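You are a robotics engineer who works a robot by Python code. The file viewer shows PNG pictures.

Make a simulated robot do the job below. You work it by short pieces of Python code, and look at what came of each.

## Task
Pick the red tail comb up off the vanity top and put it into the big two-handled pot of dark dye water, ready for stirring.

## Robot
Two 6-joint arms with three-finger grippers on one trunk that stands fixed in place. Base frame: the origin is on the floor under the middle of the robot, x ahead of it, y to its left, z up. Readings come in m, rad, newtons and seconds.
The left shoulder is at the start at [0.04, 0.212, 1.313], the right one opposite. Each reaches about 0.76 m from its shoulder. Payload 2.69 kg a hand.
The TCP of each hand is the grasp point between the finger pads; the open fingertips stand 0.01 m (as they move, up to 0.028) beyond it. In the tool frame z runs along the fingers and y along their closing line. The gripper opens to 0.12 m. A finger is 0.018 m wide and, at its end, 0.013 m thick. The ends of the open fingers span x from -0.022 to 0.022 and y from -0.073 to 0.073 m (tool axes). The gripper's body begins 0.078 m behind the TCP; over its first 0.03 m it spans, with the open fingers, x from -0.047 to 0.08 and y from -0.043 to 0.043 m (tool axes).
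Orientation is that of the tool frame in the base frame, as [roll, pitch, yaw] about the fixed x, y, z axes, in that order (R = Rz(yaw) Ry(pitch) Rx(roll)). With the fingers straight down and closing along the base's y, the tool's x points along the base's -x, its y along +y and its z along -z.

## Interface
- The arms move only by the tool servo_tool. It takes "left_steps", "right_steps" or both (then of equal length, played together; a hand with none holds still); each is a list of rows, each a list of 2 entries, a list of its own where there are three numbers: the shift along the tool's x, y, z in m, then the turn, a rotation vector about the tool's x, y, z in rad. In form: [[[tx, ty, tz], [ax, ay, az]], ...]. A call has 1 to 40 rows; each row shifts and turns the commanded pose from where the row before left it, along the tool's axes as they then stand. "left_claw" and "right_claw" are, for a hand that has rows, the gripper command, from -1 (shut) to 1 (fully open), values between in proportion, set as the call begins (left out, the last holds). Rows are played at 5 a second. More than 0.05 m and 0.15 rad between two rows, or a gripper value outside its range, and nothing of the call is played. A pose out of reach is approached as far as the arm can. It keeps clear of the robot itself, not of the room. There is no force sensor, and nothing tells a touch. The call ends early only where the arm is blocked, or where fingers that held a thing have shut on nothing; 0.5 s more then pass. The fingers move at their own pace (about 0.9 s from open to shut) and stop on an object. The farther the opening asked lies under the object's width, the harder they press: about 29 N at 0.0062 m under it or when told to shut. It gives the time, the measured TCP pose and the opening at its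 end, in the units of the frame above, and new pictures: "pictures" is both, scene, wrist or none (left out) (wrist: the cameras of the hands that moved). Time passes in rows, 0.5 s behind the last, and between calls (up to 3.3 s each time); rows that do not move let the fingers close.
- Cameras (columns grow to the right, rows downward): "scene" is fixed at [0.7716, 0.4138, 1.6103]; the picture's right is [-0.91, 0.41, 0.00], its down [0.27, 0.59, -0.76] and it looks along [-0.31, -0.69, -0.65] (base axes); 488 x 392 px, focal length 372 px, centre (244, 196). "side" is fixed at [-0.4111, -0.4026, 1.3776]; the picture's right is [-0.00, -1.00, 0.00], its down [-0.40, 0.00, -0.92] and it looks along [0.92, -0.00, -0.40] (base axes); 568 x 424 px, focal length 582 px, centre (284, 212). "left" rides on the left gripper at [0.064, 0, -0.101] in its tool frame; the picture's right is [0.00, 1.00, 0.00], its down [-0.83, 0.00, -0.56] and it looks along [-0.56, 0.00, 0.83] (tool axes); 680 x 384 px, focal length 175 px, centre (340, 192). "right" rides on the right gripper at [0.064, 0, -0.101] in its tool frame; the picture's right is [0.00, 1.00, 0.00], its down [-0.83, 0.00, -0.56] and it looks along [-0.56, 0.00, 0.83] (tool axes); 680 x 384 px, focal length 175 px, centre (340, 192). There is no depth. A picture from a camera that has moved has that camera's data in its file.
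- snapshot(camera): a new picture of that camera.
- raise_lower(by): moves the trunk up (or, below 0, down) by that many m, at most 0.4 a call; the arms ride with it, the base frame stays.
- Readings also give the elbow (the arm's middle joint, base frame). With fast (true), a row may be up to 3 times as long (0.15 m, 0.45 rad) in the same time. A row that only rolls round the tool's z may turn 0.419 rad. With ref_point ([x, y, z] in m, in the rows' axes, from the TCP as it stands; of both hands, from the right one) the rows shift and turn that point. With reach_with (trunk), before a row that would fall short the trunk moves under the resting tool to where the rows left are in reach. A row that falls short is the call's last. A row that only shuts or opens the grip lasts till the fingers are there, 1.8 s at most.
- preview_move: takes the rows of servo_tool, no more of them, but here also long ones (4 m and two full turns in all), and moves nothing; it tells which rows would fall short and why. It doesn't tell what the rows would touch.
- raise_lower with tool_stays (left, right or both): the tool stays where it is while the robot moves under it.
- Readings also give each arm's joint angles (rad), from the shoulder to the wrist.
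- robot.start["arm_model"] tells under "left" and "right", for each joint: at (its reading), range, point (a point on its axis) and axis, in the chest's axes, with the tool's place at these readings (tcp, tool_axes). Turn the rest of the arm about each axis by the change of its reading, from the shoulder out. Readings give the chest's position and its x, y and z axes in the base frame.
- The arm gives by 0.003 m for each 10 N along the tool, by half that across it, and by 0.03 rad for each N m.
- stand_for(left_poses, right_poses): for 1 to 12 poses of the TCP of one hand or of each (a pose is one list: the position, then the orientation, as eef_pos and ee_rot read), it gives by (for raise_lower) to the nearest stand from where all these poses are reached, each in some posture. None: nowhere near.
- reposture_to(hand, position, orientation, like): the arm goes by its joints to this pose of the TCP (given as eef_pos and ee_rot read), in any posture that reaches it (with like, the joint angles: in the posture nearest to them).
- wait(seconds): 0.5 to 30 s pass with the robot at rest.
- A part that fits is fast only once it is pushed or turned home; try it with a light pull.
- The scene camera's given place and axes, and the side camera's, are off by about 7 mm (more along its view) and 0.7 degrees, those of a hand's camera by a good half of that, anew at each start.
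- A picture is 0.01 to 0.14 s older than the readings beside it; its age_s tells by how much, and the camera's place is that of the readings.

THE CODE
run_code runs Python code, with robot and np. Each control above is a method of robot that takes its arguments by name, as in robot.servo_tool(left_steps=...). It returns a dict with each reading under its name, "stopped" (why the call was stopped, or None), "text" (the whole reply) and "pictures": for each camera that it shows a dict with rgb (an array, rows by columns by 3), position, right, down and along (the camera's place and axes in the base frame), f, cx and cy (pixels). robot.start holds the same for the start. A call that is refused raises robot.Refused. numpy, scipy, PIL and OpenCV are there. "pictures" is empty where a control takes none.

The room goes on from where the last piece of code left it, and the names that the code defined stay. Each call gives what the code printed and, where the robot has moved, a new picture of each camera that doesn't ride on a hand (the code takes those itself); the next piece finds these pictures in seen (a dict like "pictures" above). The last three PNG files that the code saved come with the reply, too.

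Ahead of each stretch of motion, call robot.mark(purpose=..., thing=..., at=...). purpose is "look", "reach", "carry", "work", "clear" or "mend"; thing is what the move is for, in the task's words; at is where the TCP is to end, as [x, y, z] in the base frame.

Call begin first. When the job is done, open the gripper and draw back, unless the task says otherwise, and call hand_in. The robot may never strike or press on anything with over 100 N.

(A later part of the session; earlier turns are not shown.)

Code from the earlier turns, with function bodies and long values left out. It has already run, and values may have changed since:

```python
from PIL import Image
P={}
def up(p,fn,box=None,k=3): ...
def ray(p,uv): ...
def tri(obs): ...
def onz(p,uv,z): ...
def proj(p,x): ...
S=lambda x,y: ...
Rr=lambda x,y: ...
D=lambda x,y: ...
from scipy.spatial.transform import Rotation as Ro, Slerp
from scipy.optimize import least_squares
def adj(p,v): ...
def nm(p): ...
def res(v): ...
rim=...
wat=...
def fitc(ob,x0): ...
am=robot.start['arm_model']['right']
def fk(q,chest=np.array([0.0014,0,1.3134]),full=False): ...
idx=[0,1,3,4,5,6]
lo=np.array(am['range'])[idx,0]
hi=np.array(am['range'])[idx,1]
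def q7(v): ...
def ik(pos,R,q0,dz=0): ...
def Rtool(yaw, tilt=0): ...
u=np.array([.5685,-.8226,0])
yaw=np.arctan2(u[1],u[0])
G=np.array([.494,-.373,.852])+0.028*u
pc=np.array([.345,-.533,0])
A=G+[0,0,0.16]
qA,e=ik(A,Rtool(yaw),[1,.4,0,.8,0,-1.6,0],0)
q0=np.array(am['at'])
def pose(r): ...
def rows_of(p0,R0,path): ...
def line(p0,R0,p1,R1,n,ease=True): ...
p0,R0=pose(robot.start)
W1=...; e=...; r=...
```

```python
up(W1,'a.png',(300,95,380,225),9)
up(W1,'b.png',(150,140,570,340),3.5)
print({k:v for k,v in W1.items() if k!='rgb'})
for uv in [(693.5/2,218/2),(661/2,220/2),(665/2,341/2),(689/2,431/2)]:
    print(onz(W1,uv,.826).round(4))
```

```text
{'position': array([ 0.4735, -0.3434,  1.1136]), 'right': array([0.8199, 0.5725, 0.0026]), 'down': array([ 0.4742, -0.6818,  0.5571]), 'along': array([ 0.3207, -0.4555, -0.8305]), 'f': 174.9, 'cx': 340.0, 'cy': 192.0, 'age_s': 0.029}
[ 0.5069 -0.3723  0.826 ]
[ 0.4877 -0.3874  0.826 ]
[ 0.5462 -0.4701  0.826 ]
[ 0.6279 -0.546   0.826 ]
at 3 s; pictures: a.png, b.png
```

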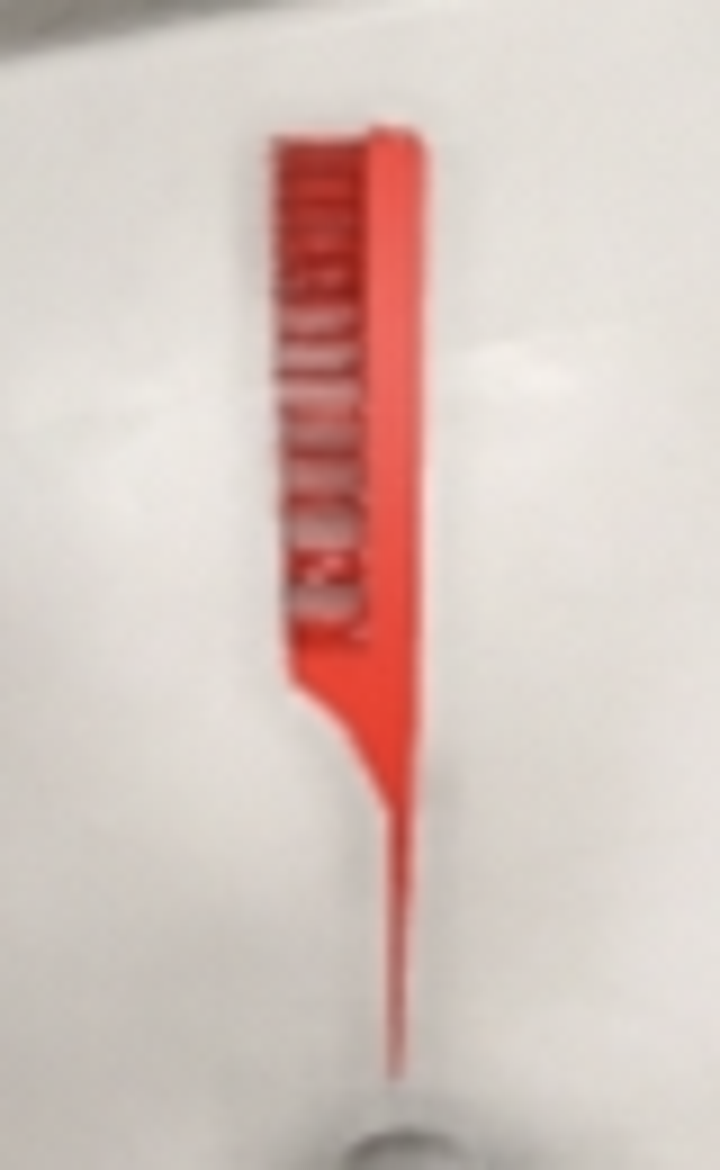

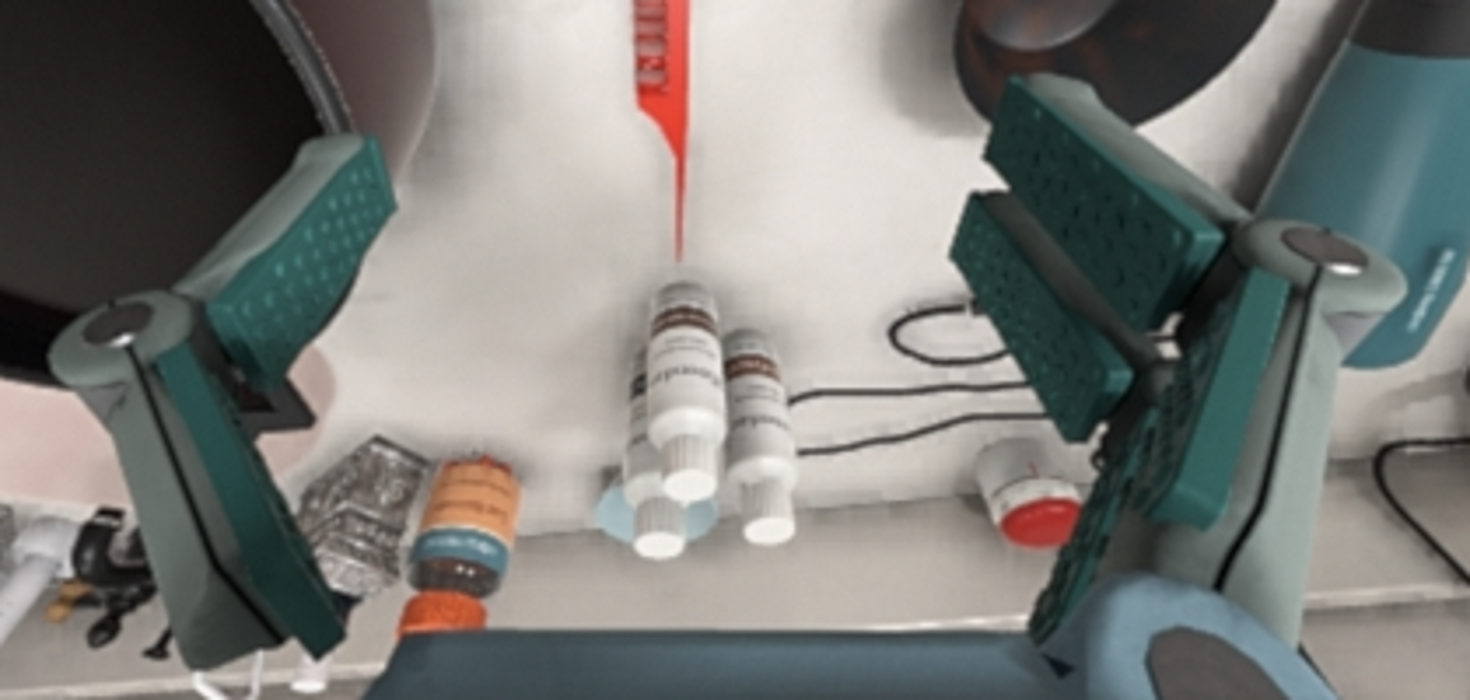

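```python
r1=r
Rg=Rtool(yaw)
cur=[A.copy(),Rg.copy()]
def go(path,claw=None,pics='wrist',**kw):
    global cur
    a=dict(right_steps=rows_of(cur[0],cur[1],path),pictures=pics,**kw)
    if claw is not None:a['right_claw']=claw
    r=robot.servo_tool(**a);cur=[path[-1][0].copy(),path[-1][1].copy()]
    print('stopped',r['stopped'],'cmd',cur[0].round(4),'meas',r['right_eef_pos'],r['right_ee_rot'],'w',r['right_width'],r['right_joint angles'],r['chest position'])
    return r
cl=lambda w:w/0.06-1
G=np.array([.496,-.377,.852])+0.028*u
robot.mark(purpose="reach",thing="red tail comb",at=G.tolist())
r2=go(line(cur[0],cur[1],np.r_[G[:2],.96],Rg,3,False),claw=cl(.048))
W2=r2['pictures']['right']
if r2['stopped'] is None and r2['right_width']<.06:
    r3=robot.raise_lower(by=-0.08);print(r3['text']);cur[0][2]-=.08
    W3=robot.snapshot(camera='right')['pictures']['right']
    up(W2,'a.png',(290,90,390,240),8);up(W3,'b.png',(280,90,400,280),7)
```

```text
stopped None cmd [ 0.5119 -0.4     0.96  ] meas [0.5119, -0.4002, 0.9605] [-3.14, -0.007, 2.177] w 0.0483 [1.023, 0.38, 0.0, 0.571, 0.197, -1.63, 0.648] [0.0016, -0.0, 1.3137]
t: 6.0
left_eef_pos: [0.552, 0.2124, 0.9735]
left_ee_rot: [-3.14, 0.001, 3.14]
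left_width: 0.12
left_joint angles: [1.147, 0.0, 0.0, 0.785, 0.0, -1.93, 0.0]
left_elbow: [0.3175, 0.2131, 1.135]
right_eef_pos: [0.5121, -0.4004, 0.8796]
right_ee_rot: [3.141, -0.005, 2.177]
right_width: 0.0483
right_joint angles: [1.019, 0.38, 0.0, 0.581, 0.197, -1.635, 0.649]
right_elbow: [0.2842, -0.3231, 1.113]
trunk travel left (down, up): [-0.36, 0.138]
chest position: [0.0002, -0.0003, 1.2326]
chest axes: [[1.0, 0.0, -0.0002], [0.0, 1.0, 0.0001], [0.0002, -0.0001, 1.0]]
at 6 s; pictures: scene, side, a.png, b.png
```

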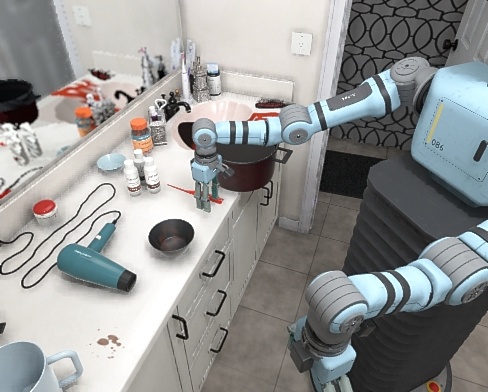

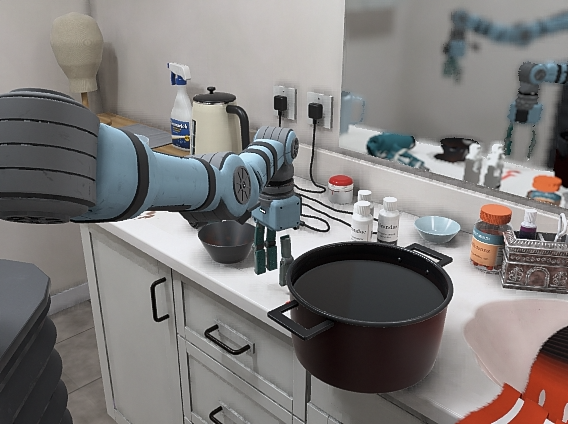

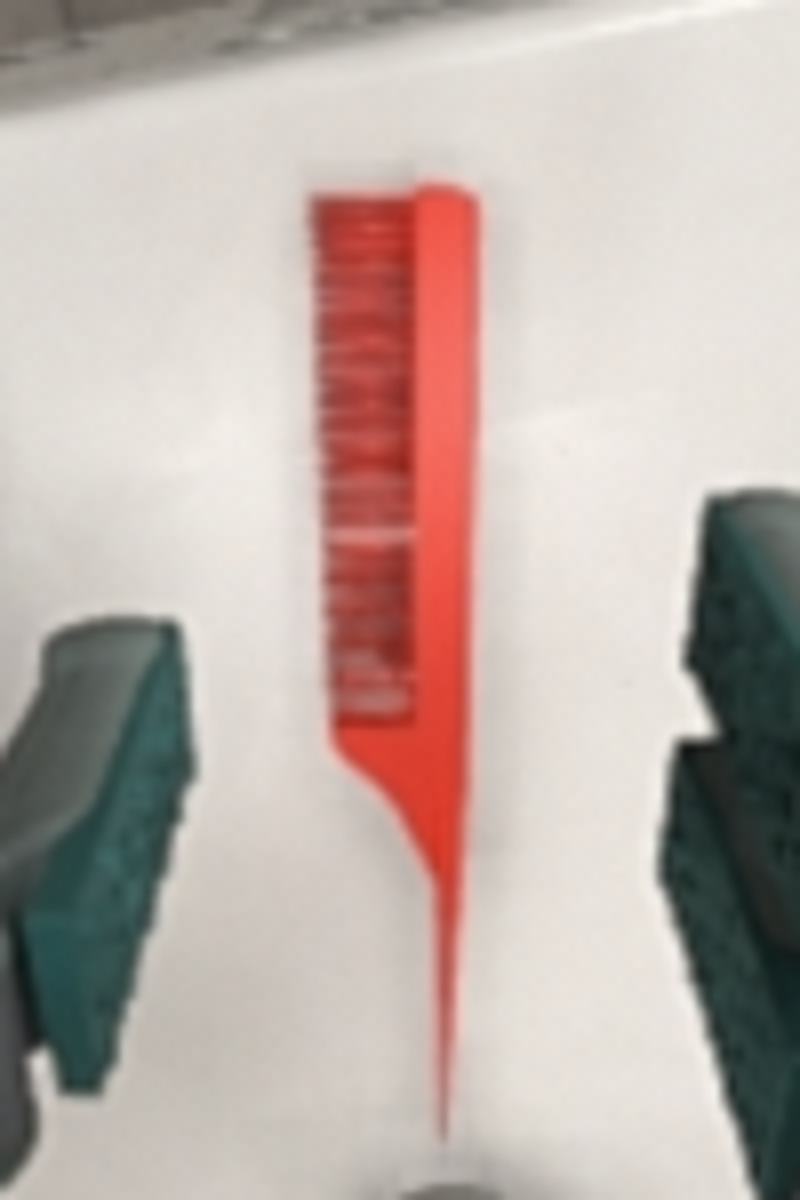

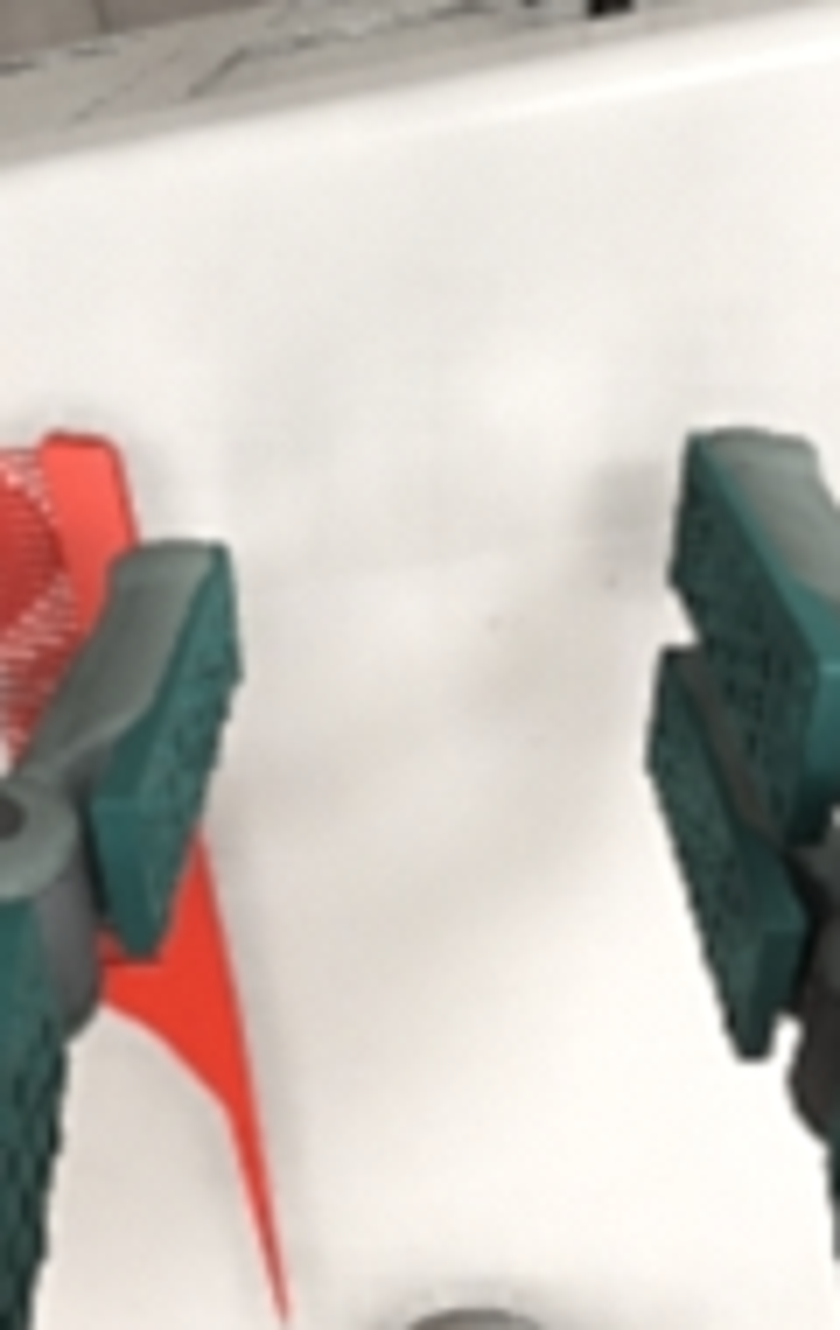

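```python
W4=robot.snapshot(camera='right')['pictures']['right']
up(W4,'a.png',None,2);up(W4,'b.png',(240,130,360,290),8)
S4=robot.snapshot(camera='scene')['pictures']['scene'];up(S4,'c.png',(150,110,300,230),9)
print({k:v for k,v in W4.items() if k!='rgb'})
```

```text
{'position': array([ 0.4756, -0.3484,  0.9817]), 'right': array([0.8203, 0.572 , 0.001 ]), 'down': array([ 0.4765, -0.6842,  0.5522]), 'along': array([ 0.3165, -0.4524, -0.8337]), 'f': 174.9, 'cx': 340.0, 'cy': 192.0, 'age_s': 0.036}
at 6 s; pictures: a.png, b.png, c.png
```

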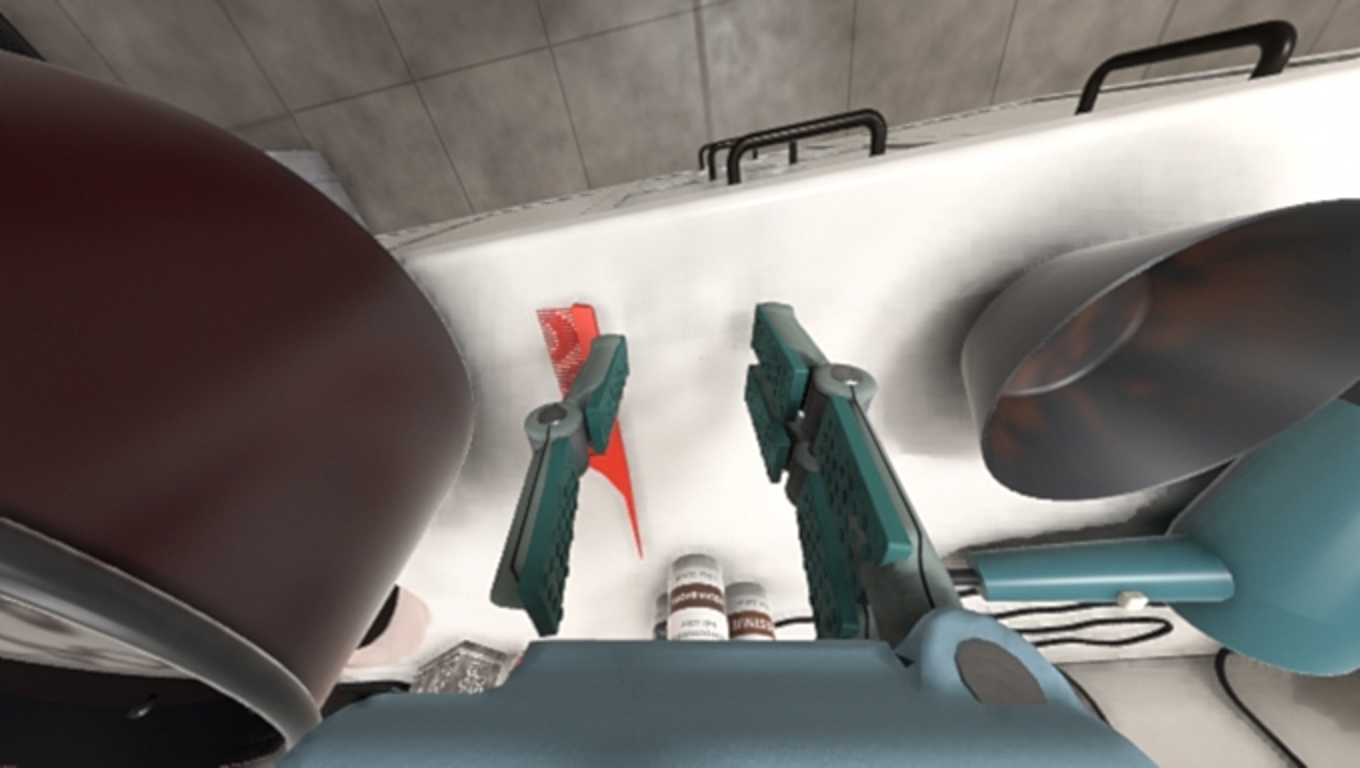

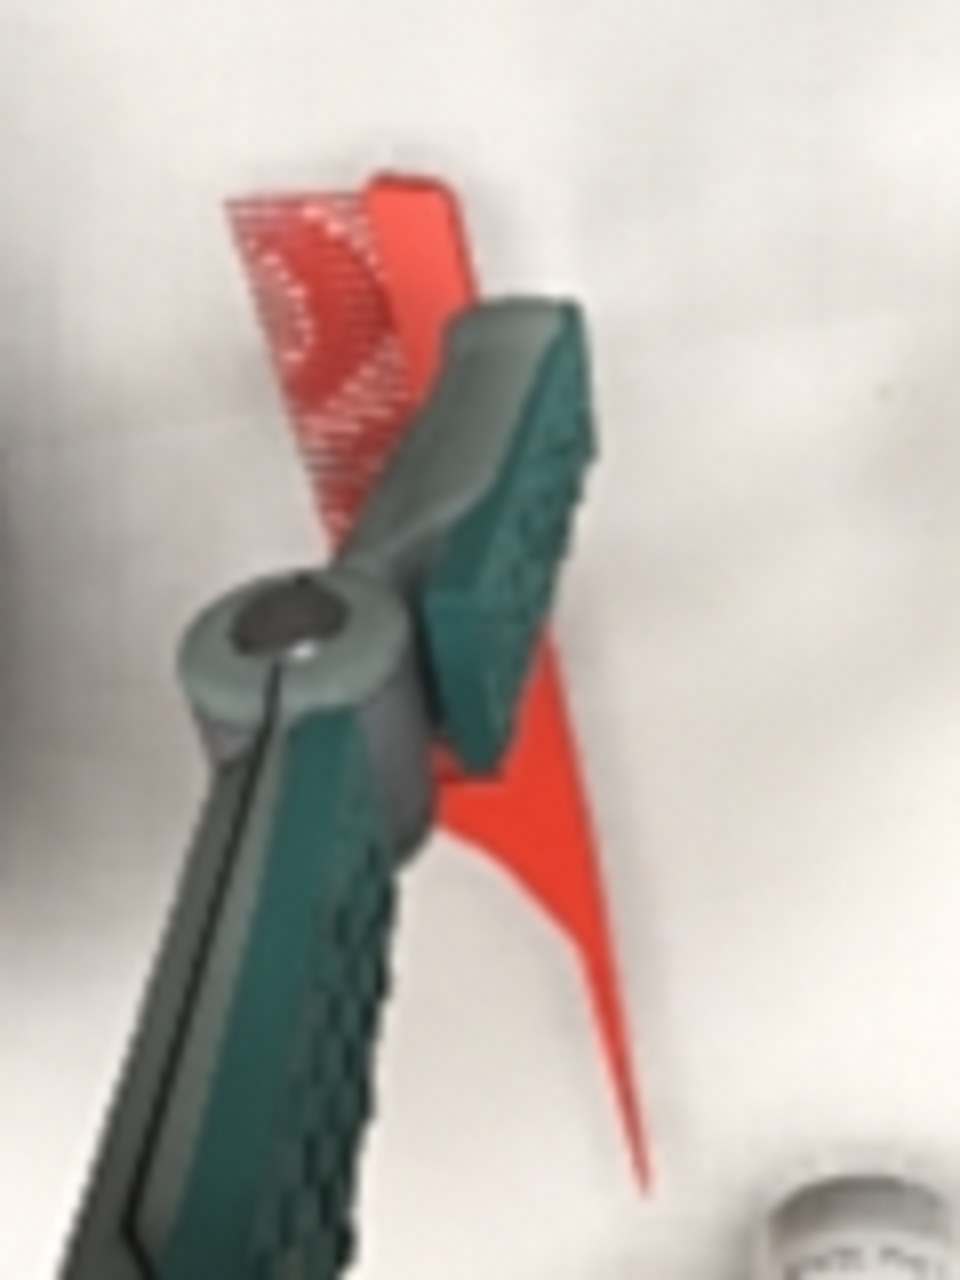

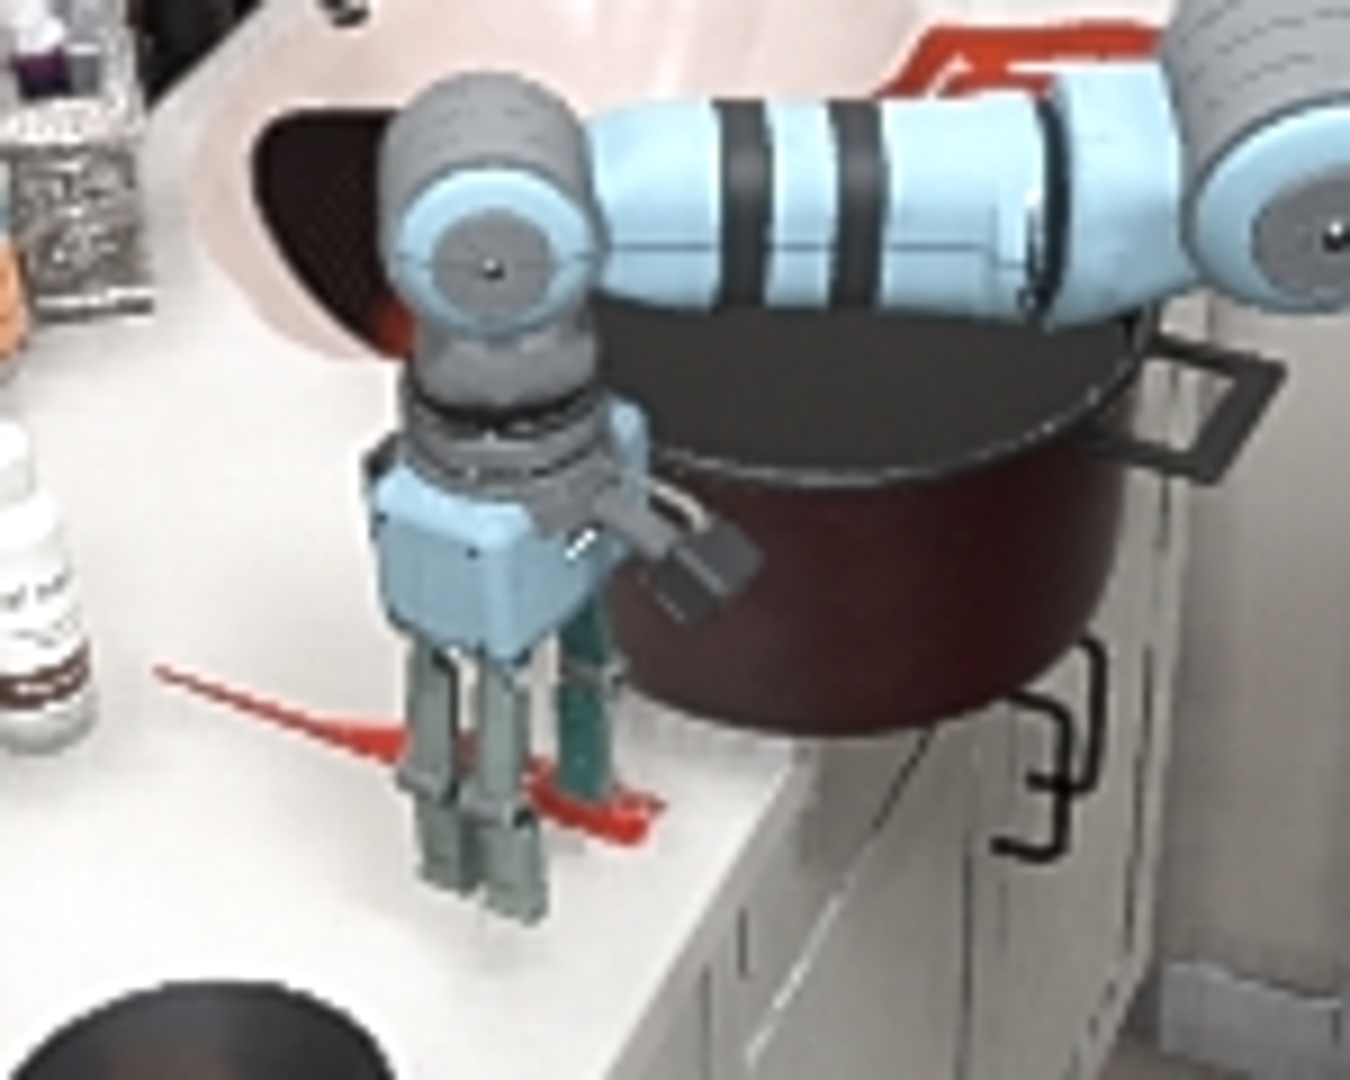

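```python
D4=robot.snapshot(camera='side')['pictures']['side'];up(D4,'a.png',(235,170,335,310),9)
cams={'S':P['scene'],'D':P['side'],'R':P['right'],'1':W1,'2':W2,'3':W3}
s_=lambda x,y:('S',(150+x/9,110+y/9));r_=lambda x,y:('R',(160+x/6,40+y/6));d_=lambda x,y:('D',(240+x/6,220+y/6))
w1=lambda x,y:('1',(300+x/9,95+y/9));w2=lambda x,y:('2',(290+x/8,90+y/8));w3=lambda x,y:('3',(280+x/7,90+y/7));w4=lambda x,y:('3',(240+x/8,130+y/8))
F={'tail':[s_(127,748),r_(720,960),w1(396,1082),w2(443,1143)],
'spine':[s_(603,955),r_(998,782),d_(122,450),w1(428,128),w2(480,186)],
'tend':[s_(638,908),r_(971,750),d_(163,478),w1(272,136),w2(311,194)],
'tstart':[s_(408,811),r_(832,843),w1(291,683),w2(333,747)],
'neck':[w1(389,812),w2(433,880),r_(815,893),s_(290,812)],
'sp1':[w2(558,448),w3(494,621)],'sp2':[w2(627,421),w3(612,580)],
'ntail':[s_(152,668),w4(649,1198)],'ntend':[s_(666,803),w4(223,201)],'nspine':[s_(640,848),w4(455,176)],
'h1':[s_(1285,368),r_(692,40),d_(387,712)],'h2':[s_(1215,482),r_(884,270),d_(165,565)],'h3':[s_(385,255),r_(360,857),d_(1050,140),('1',(150+316/3.5,140+426/3.5))],'h4':[s_(490,165),r_(185,732),d_(1277,232)]}
p3,R3=pose(r3)
FT=[((.009,-.02415,.0276),w3(229,543)),((-.009,-.02415,.0276),w3(242,678)),((.022,.02415,.0276),w3(686,434)),((.004,.02415,.0276),w3(670,582)),((-.004,.02415,.0276),w3(660,649)),((-.022,.02415,.0276),w3(645,768))]
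o_=lambda x,y:('3',(150+x/3.5,140+y/3.5))
FT+=[((.009,-.0599,.01),o_(378,138)),((-.009,-.0599,.01),o_(398,207)),((.022,.0599,.01),o_(1008,78)),((.004,.0599,.01),o_(983,158)),((-.004,.0599,.01),o_(970,194)),((-.022,.0599,.01),o_(949,257))]
def adjl(p,v):
    B=np.c_[p['right'],p['down'],p['along']];return adj(p,np.r_[B@v[:3],B@v[3:]])
def mk(v): return {k:adjl(c,v[0:6] if k=='S' else v[6:12] if k=='D' else v[12:18]) for k,c in cams.items()}
def res(v):
    Cc=mk(v);X=v[20:].reshape(-1,3);r=[]
    for x,o in zip(X,F.values()):
        for k,uv in o:r+=list((proj(Cc[k],x)-uv)/.45)
    for x,(k,uv) in FT:r+=list((proj(Cc[k],p3+R3@(np.array(x)+[0,np.sign(x[1])*v[19],v[18]]))-uv)/.5)
    for i,k in enumerate([1,1,.55]):r+=list(v[6*i:6*i+3]/(0.005*k))+list(v[6*i+3:6*i+6]/(0.008*k))
    return r+[v[18]/.001,v[19]/.001]
X0=np.array([tri([(cams[k],uv) for k,uv in o])[0] for o in F.values()])
so=least_squares(res,np.r_[np.zeros(20),X0.ravel()]);V=so.x
sd=np.sqrt(np.diag(np.linalg.inv(so.jac.T@so.jac)))
print(V[:18].reshape(3,6).round(4),V[18:20],so.cost)
X=dict(zip(F,V[20:].reshape(-1,3)))
for (k,x),e in zip(X.items(),sd[20:].reshape(-1,3)):print(k,x.round(4),e.round(4))
Cc=mk(V);C={'scene':Cc['S'],'side':Cc['D'],'right':Cc['R']}
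print(fitc(rim,[.345,-.533,.945,.12]));print(fitc(wat,[.345,-.533,.91,.11]))
```

```text
[[ 0.0014 -0.0016  0.0026  0.0016  0.0015 -0.0089]
 [ 0.0096 -0.0042 -0.0059  0.0009  0.0038 -0.0025]
 [-0.0012 -0.0078  0.0026 -0.0053 -0.0141 -0.0067]] [-0.00049579  0.0003223 ] 344.85299780141935
tail [ 0.6197 -0.547   0.822 ] [0.0012 0.0018 0.0026]
spine [ 0.5009 -0.3729  0.8225] [0.0005 0.0005 0.0023]
tend [ 0.4803 -0.3877  0.8255] [0.0005 0.0005 0.0022]
tstart [ 0.5379 -0.4696  0.8241] [0.0008 0.0013 0.0027]
neck [ 0.5738 -0.486   0.8208] [0.001  0.0014 0.0027]
sp1 [ 0.5247 -0.4004  0.8398] [0.0013 0.0013 0.0037]
sp2 [ 0.5378 -0.3924  0.826 ] [0.0017 0.0013 0.0043]
ntail [ 0.599  -0.5846  0.823 ] [0.0014 0.0028 0.0022]
ntend [ 0.4506 -0.4342  0.8242] [0.0008 0.003  0.005 ]
nspine [ 0.4709 -0.4149  0.8265] [0.0004 0.0019 0.0039]
h1 [ 0.2061 -0.4426  0.9386] [0.0009 0.0009 0.002 ]
h2 [ 0.2624 -0.3936  0.9382] [0.0008 0.0008 0.0021]
h3 [ 0.4796 -0.6419  0.9387] [0.0007 0.0014 0.0016]
h4 [ 0.4209 -0.6906  0.9407] [0.0012 0.0016 0.002 ]
(array([ 0.3425, -0.542 ,  0.9483,  0.1227]), array([-0.002 ,  0.0009, -0.0001,  0.0008, -0.0015, -0.0025,  0.0013,
       -0.0008, -0.0001, -0.0012, -0.0008, -0.0017, -0.0004,  0.0048,
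        0.0002,  0.0032]))
(array([ 0.3417, -0.5404,  0.9192,  0.1131]), array([-0.0008,  0.0002,  0.0011, -0.0027, -0.0004, -0.0008,  0.    ,
        0.0023, -0.0014,  0.0022,  0.0002]))
at 6 s; pictures: a.png
```

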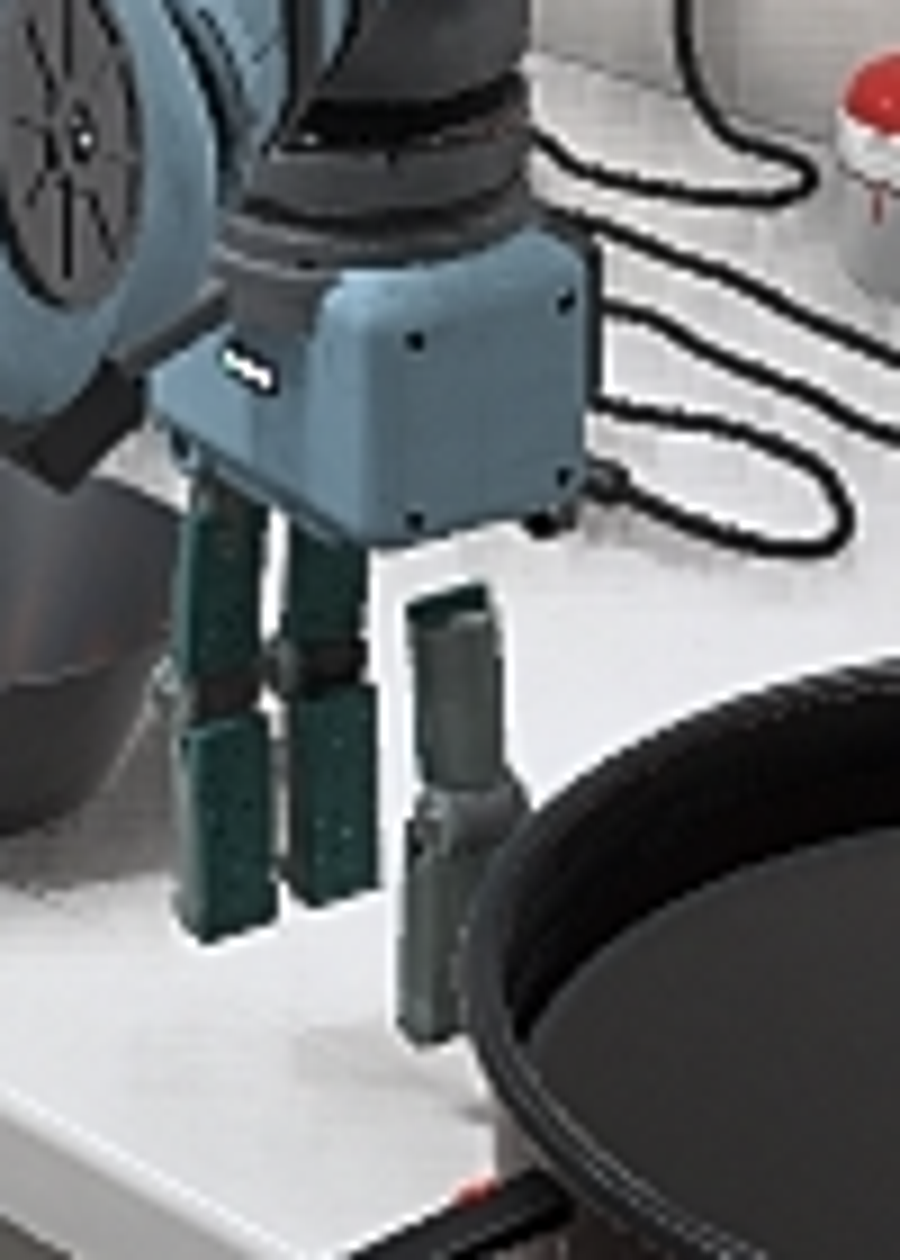

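```python
for k,o in F.items():print(k,[(c,(proj(Cc[c],X[k])-uv).round(1).tolist()) for c,uv in o])
for x,(k,uv) in FT:print(x,(proj(Cc[k],p3+R3@np.array(x))-uv).round(1),(proj(cams[k],p3+R3@np.array(x))-uv).round(1))
for r__,W in((robot.start,P['right']),(r1,W1),(r2,W2),(r3,W3)):
    p,R=pose(r__);print((R.T@(W['position']-p)).round(4),(R.T@W['along']).round(4),(R.T@W['right']).round(4))
```

```text
tail [('S', [-0.3, -0.4]), ('R', [0.5, -0.8]), ('1', [0.0, 0.5]), ('2', [0.1, -0.2])]
spine [('S', [-0.2, 0.0]), ('R', [1.2, -0.3]), ('D', [-0.8, 0.1]), ('1', [-0.5, 0.5]), ('2', [-0.1, 0.3])]
tend [('S', [0.3, -0.3]), ('R', [0.7, -0.5]), ('D', [0.2, 0.0]), ('1', [-0.3, 0.2]), ('2', [0.4, 0.0])]
tstart [('S', [-0.3, -0.2]), ('R', [0.2, -0.5]), ('1', [-0.2, -0.3]), ('2', [0.3, 0.3])]
neck [('1', [-0.2, 0.4]), ('2', [0.4, 0.1]), ('R', [-0.1, -0.3]), ('S', [0.6, 0.3])]
sp1 [('2', [-7.3, 0.9]), ('3', [5.1, -0.6])]
sp2 [('2', [-4.9, 1.4]), ('3', [3.5, -1.0])]
ntail [('S', [0.0, 0.1]), ('3', [-0.0, 0.0])]
ntend [('S', [0.5, 0.1]), ('3', [0.1, 0.1])]
nspine [('S', [-0.3, -0.1]), ('3', [-0.0, -0.1])]
h1 [('S', [0.0, 0.2]), ('R', [0.2, -0.1]), ('D', [0.2, -0.1])]
h2 [('S', [-0.1, -0.2]), ('R', [0.1, -0.0]), ('D', [0.0, 0.1])]
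h3 [('S', [-0.2, 0.6]), ('R', [0.9, -0.5]), ('D', [0.2, 0.1]), ('1', [-0.2, 0.8])]
h4 [('S', [-0.3, -0.2]), ('R', [0.2, -0.3]), ('D', [0.1, -0.1])]
(0.009, -0.02415, 0.0276) [ 0.4 -0.5] [-3.2 -8.9]
(-0.009, -0.02415, 0.0276) [ 0.4 -0.2] [-3.  -8.2]
(0.022, 0.02415, 0.0276) [-0.4 -0.6] [-5.5 -9.4]
(0.004, 0.02415, 0.0276) [-0.9  0.1] [-5.6 -8.5]
(-0.004, 0.02415, 0.0276) [-0.5 -0.7] [-5.1 -9.2]
(-0.022, 0.02415, 0.0276) [-0.6  0. ] [-4.9 -8.2]
(0.009, -0.0599, 0.01) [ 0.2 -1.5] [ -2.7 -10.9]
(-0.009, -0.0599, 0.01) [ 0.8 -0.4] [-2.2 -9.3]
(0.022, 0.0599, 0.01) [-0.4 -0.5] [ -7.8 -11.1]
(0.004, 0.0599, 0.01) [-1.2  0.3] [ -7.8 -10. ]
(-0.004, 0.0599, 0.01) [-0.7 -0.7] [ -7.  -10.8]
(-0.022, 0.0599, 0.01) [-1.   0.1] [-6.7 -9.7]
[ 0.0648 -0.001  -0.1022] [-0.5565  0.0033  0.8308] [ 4.9e-03  1.0e+00 -6.0e-04]
[ 0.0641 -0.     -0.102 ] [-0.5562  0.0033  0.8311] [ 0.0043  1.     -0.001 ]
[ 0.0642 -0.0006 -0.1023] [-0.5579  0.0013  0.8299] [3.7e-03 1.0e+00 8.0e-04]
[ 0.064  -0.0003 -0.1018] [-0.5563  0.0019  0.8309] [ 2.7e-03  1.0e+00 -4.0e-04]
at 6 s; pictures: none, as the robot has not moved
```

```python
F.pop('sp1',None);F.pop('sp2',None)
e_=lambda x,y:('D',(235+x/9,170+y/9))
FT=FT[:12]+[((.022,.02415,.0276),e_(203,945)),((-.022,.02415,.0276),e_(381,884)),((.009,-.02415,.0276),s_(603,800))]
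X0=np.array([tri([(cams[k],uv) for k,uv in o])[0] for o in F.values()])
so=least_squares(res,np.r_[np.zeros(20),X0.ravel()]);V=so.x
sd=np.sqrt(np.diag(np.linalg.inv(so.jac.T@so.jac)))
print(V[:18].reshape(3,6).round(4),V[18:20],so.cost)
X=dict(zip(F,V[20:].reshape(-1,3)));Cc=mk(V)
for (k,x),e in zip(X.items(),sd[20:].reshape(-1,3)):print(k,x.round(4),e.round(4),[(c,(proj(Cc[c],X[k])-uv).round(1).tolist()) for c,uv in F[k]])
for x,(k,uv) in FT:print(k,x,(proj(Cc[k],p3+R3@np.array(x))-uv).round(1))
C={'scene':Cc['S'],'side':Cc['D'],'right':Cc['R']}
print(fitc(rim,[.345,-.533,.945,.12]));print(fitc(wat,[.345,-.533,.91,.11]))
for k in('ntail','ntend','nspine'):print(k,onz(Cc['3'],F[k][1][1],.825).round(4))
for uv in (w4(462,210),w4(553,640),w4(605,860),w4(335,560)):print(onz(Cc['3'],uv[1],.825).round(4))
from PIL import ImageDraw
def over(p,fn,pts,k=2,box=None):
    im=Image.fromarray(np.asarray(p['rgb']).astype(np.uint8));box=box or (0,0,im.width,im.height)
    im=im.crop(box);im=im.resize((int(im.width*k),int(im.height*k)),Image.BICUBIC);d=ImageDraw.Draw(im)
    for x in pts:
        if (np.array(x)-p['position'])@p['along']<.01:continue
        a,b=(proj(p,x)-box[:2])*k;d.ellipse([a-2,b-2,a+2,b+2],fill=(0,255,0))
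    im.save(fn)
circ=lambda v,n=72:[[v[0]+v[3]*np.cos(a),v[1]+v[3]*np.sin(a),v[2]] for a in np.linspace(0,2*np.pi,n,endpoint=False)]
rv=fitc(rim,[.345,-.533,.945,.12])[0]
over(Cc['1'],'a.png',circ(rv));over(Cc['2'],'b.png',circ(rv));over(Cc['3'],'c.png',circ(rv))
```

```text
[[ 0.0005 -0.0003  0.0005  0.0005  0.0025 -0.0045]
 [ 0.0067  0.0002 -0.0041  0.0037  0.0057 -0.0017]
 [-0.0024 -0.0075  0.0019 -0.0032 -0.0067 -0.0015]] [-0.00072656  0.00050056] 35.51299324417395
tail [ 0.6199 -0.5454  0.822 ] [0.0012 0.0017 0.0024] [('S', [-0.2, -0.5]), ('R', [-0.0, -0.1]), ('1', [-0.1, 0.3]), ('2', [0.2, -0.5])]
spine [ 0.5017 -0.3719  0.8205] [0.0005 0.0005 0.0015] [('S', [-0.2, 0.0]), ('R', [0.6, 0.0]), ('D', [-0.7, 0.1]), ('1', [-0.6, 0.4]), ('2', [0.1, 0.1])]
tend [ 0.4809 -0.3867  0.8236] [0.0005 0.0005 0.0014] [('S', [0.3, -0.4]), ('R', [0.0, -0.2]), ('D', [0.3, 0.1]), ('1', [-0.4, 0.1]), ('2', [0.7, -0.2])]
tstart [ 0.5386 -0.4688  0.8229] [0.0008 0.0012 0.0025] [('S', [-0.3, -0.3]), ('R', [-0.4, 0.0]), ('1', [-0.4, -0.4]), ('2', [0.4, -0.0])]
neck [ 0.5745 -0.485   0.8201] [0.0009 0.0013 0.0024] [('1', [-0.3, 0.2]), ('2', [0.6, -0.2]), ('R', [-0.7, 0.2]), ('S', [0.6, 0.2])]
ntail [ 0.5991 -0.5846  0.8225] [0.0013 0.0027 0.0021] [('S', [-0.0, -0.2]), ('3', [0.0, -0.1])]
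ntend [ 0.4497 -0.437   0.8186] [0.0008 0.0027 0.0045] [('S', [0.5, 0.1]), ('3', [0.1, 0.1])]
nspine [ 0.4708 -0.4167  0.8221] [0.0004 0.0017 0.0035] [('S', [-0.4, -0.1]), ('3', [-0.0, -0.1])]
h1 [ 0.2052 -0.4408  0.9368] [0.0008 0.0008 0.0017] [('S', [0.2, -0.0]), ('R', [0.3, -0.0]), ('D', [0.2, -0.1])]
h2 [ 0.2618 -0.392   0.9362] [0.0008 0.0007 0.0016] [('S', [0.0, -0.3]), ('R', [-0.0, 0.2]), ('D', [-0.1, 0.2])]
h3 [ 0.4791 -0.6404  0.9373] [0.0007 0.0012 0.0014] [('S', [-0.1, 0.7]), ('R', [0.4, -0.1]), ('D', [0.2, -0.1]), ('1', [-0.2, 0.3])]
h4 [ 0.4202 -0.6886  0.9387] [0.0012 0.0015 0.0018] [('S', [-0.2, -0.0]), ('R', [-0.1, -0.1]), ('D', [-0.1, 0.0])]
3 (0.009, -0.02415, 0.0276) [ 0.7 -0.3]
3 (-0.009, -0.02415, 0.0276) [ 0.7 -0.1]
3 (0.022, 0.02415, 0.0276) [-0.5 -0.6]
3 (0.004, 0.02415, 0.0276) [-0.9  0. ]
3 (-0.004, 0.02415, 0.0276) [-0.6 -0.9]
3 (-0.022, 0.02415, 0.0276) [-0.7 -0.2]
3 (0.009, -0.0599, 0.01) [ 0.8 -1.2]
3 (-0.009, -0.0599, 0.01) [ 1.3 -0. ]
3 (0.022, 0.0599, 0.01) [-0.9 -0.9]
3 (0.004, 0.0599, 0.01) [-1.7 -0.2]
3 (-0.004, 0.0599, 0.01) [-1.1 -1.2]
3 (-0.022, 0.0599, 0.01) [-1.3 -0.5]
D (0.022, 0.02415, 0.0276) [0.3 0.2]
D (-0.022, 0.02415, 0.0276) [0.3 0.4]
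S (0.009, -0.02415, 0.0276) [-0.3  1.4]
(array([ 0.342 , -0.5403,  0.9464,  0.1228]), array([-0.0018,  0.0009, -0.0001,  0.0007, -0.001 , -0.0028,  0.0008,
       -0.0003, -0.0001, -0.0016, -0.0006, -0.0016, -0.0007,  0.005 ,
       -0.0001,  0.0035]))
(array([ 0.3414, -0.5385,  0.9177,  0.1126]), array([-0.0009,  0.001 ,  0.0013, -0.0022, -0.0007, -0.0011, -0.0011,
        0.0023, -0.0015,  0.0026,  0.0003]))
ntail [ 0.5971 -0.5809  0.825 ]
ntend [ 0.4505 -0.4332  0.825 ]
nspine [ 0.4708 -0.4154  0.825 ]
[ 0.4733 -0.4186  0.825 ]
[ 0.5129 -0.4683  0.825 ]
[ 0.5415 -0.5027  0.825 ]
[ 0.4822 -0.4729  0.825 ]
at 6 s; pictures: a.png, b.png, c.png
```

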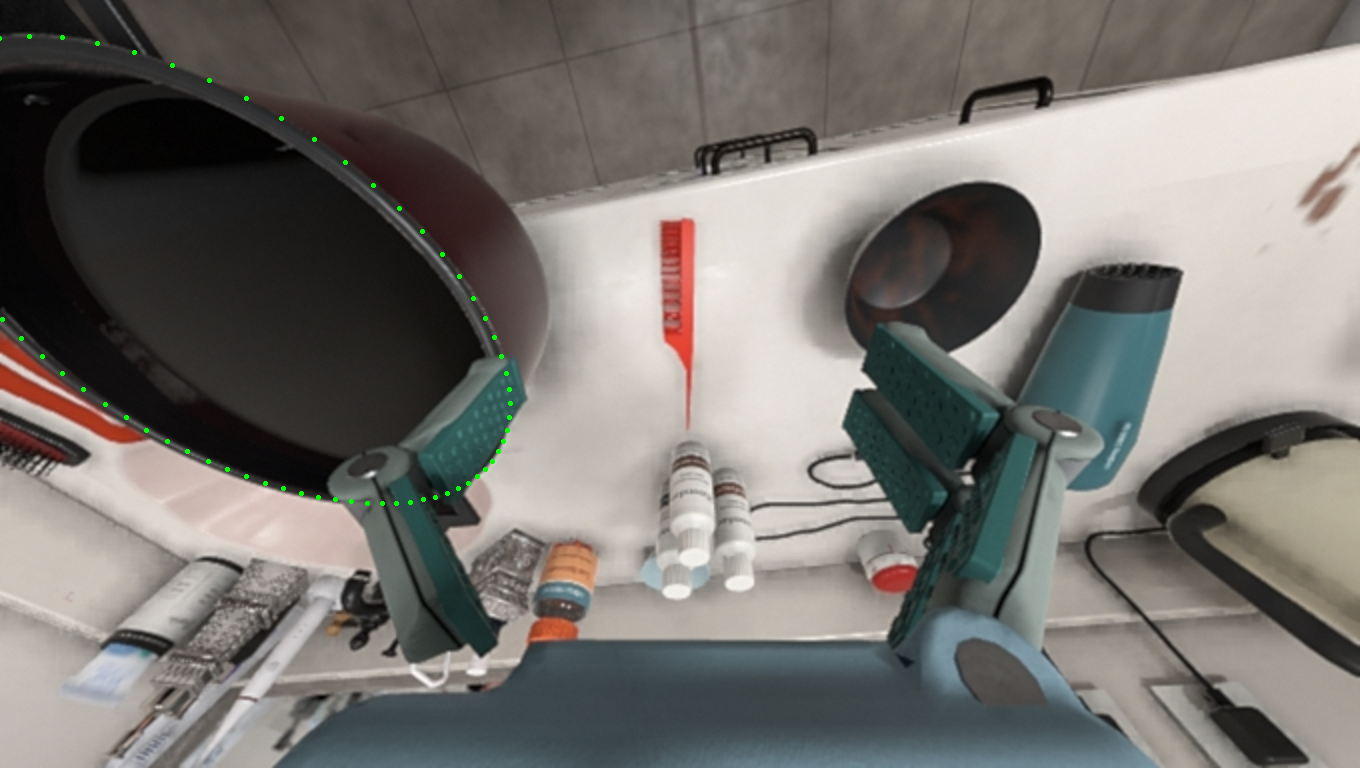

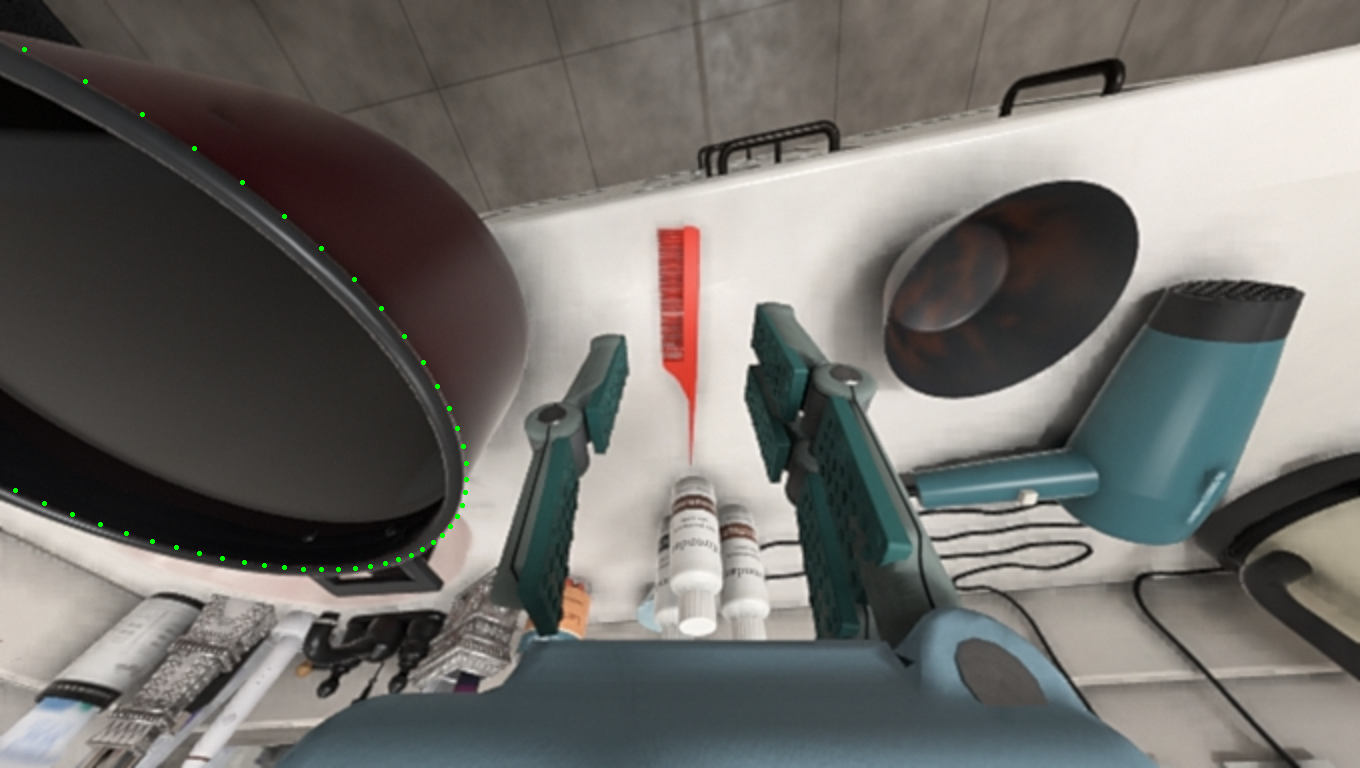

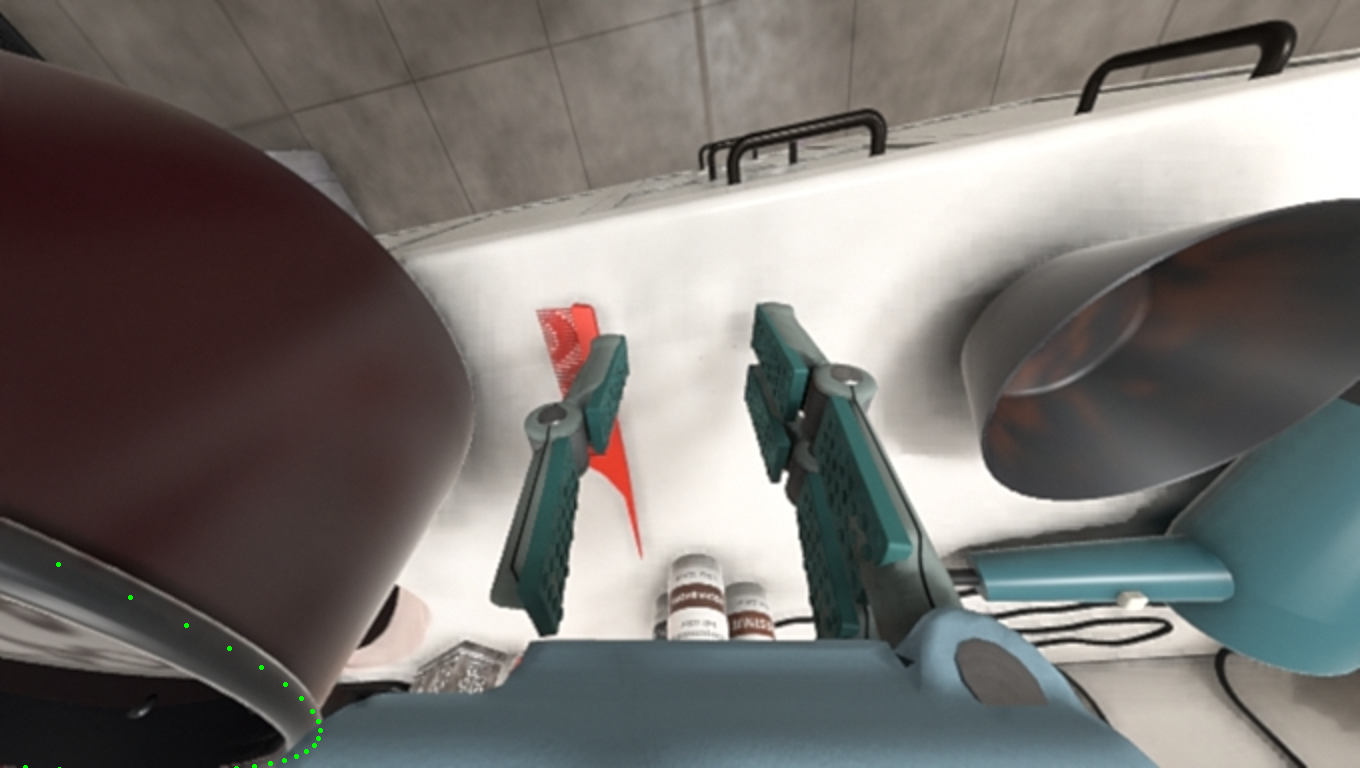

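```python
G=np.array([.487,-.4413,.848])
robot.mark(purpose="reach",thing="red tail comb",at=G.tolist())
a=cur[0].copy()
path=[(np.r_[a[:2]+(G[:2]-a[:2])*t,z],Rg) for t,z in((.3,.878),(.7,.874),(.95,.868),(1,.861),(1,.854))]
print(robot.preview_move(right_steps=rows_of(cur[0],cur[1],path))['text'])
r5=go(path,claw=cl(.06))
W5=robot.snapshot(camera='right')['pictures']['right']
up(W5,'a.png',None,2);up(W5,'b.png',(270,130,400,310),7)
D5=robot.snapshot(camera='side')['pictures']['side'];up(D5,'c.png',(250,180,360,320),8)
```

```text
every row is in reach
stopped None cmd [ 0.487  -0.4413  0.854 ] meas [0.4872, -0.442, 0.8532] [3.141, -0.005, 2.177] w 0.0601 [0.958, 0.466, 0.0, 0.545, 0.264, -1.559, 0.571] [0.0003, -0.0004, 1.2327]
at 7 s; pictures: scene, side, a.png, b.png, c.png
```

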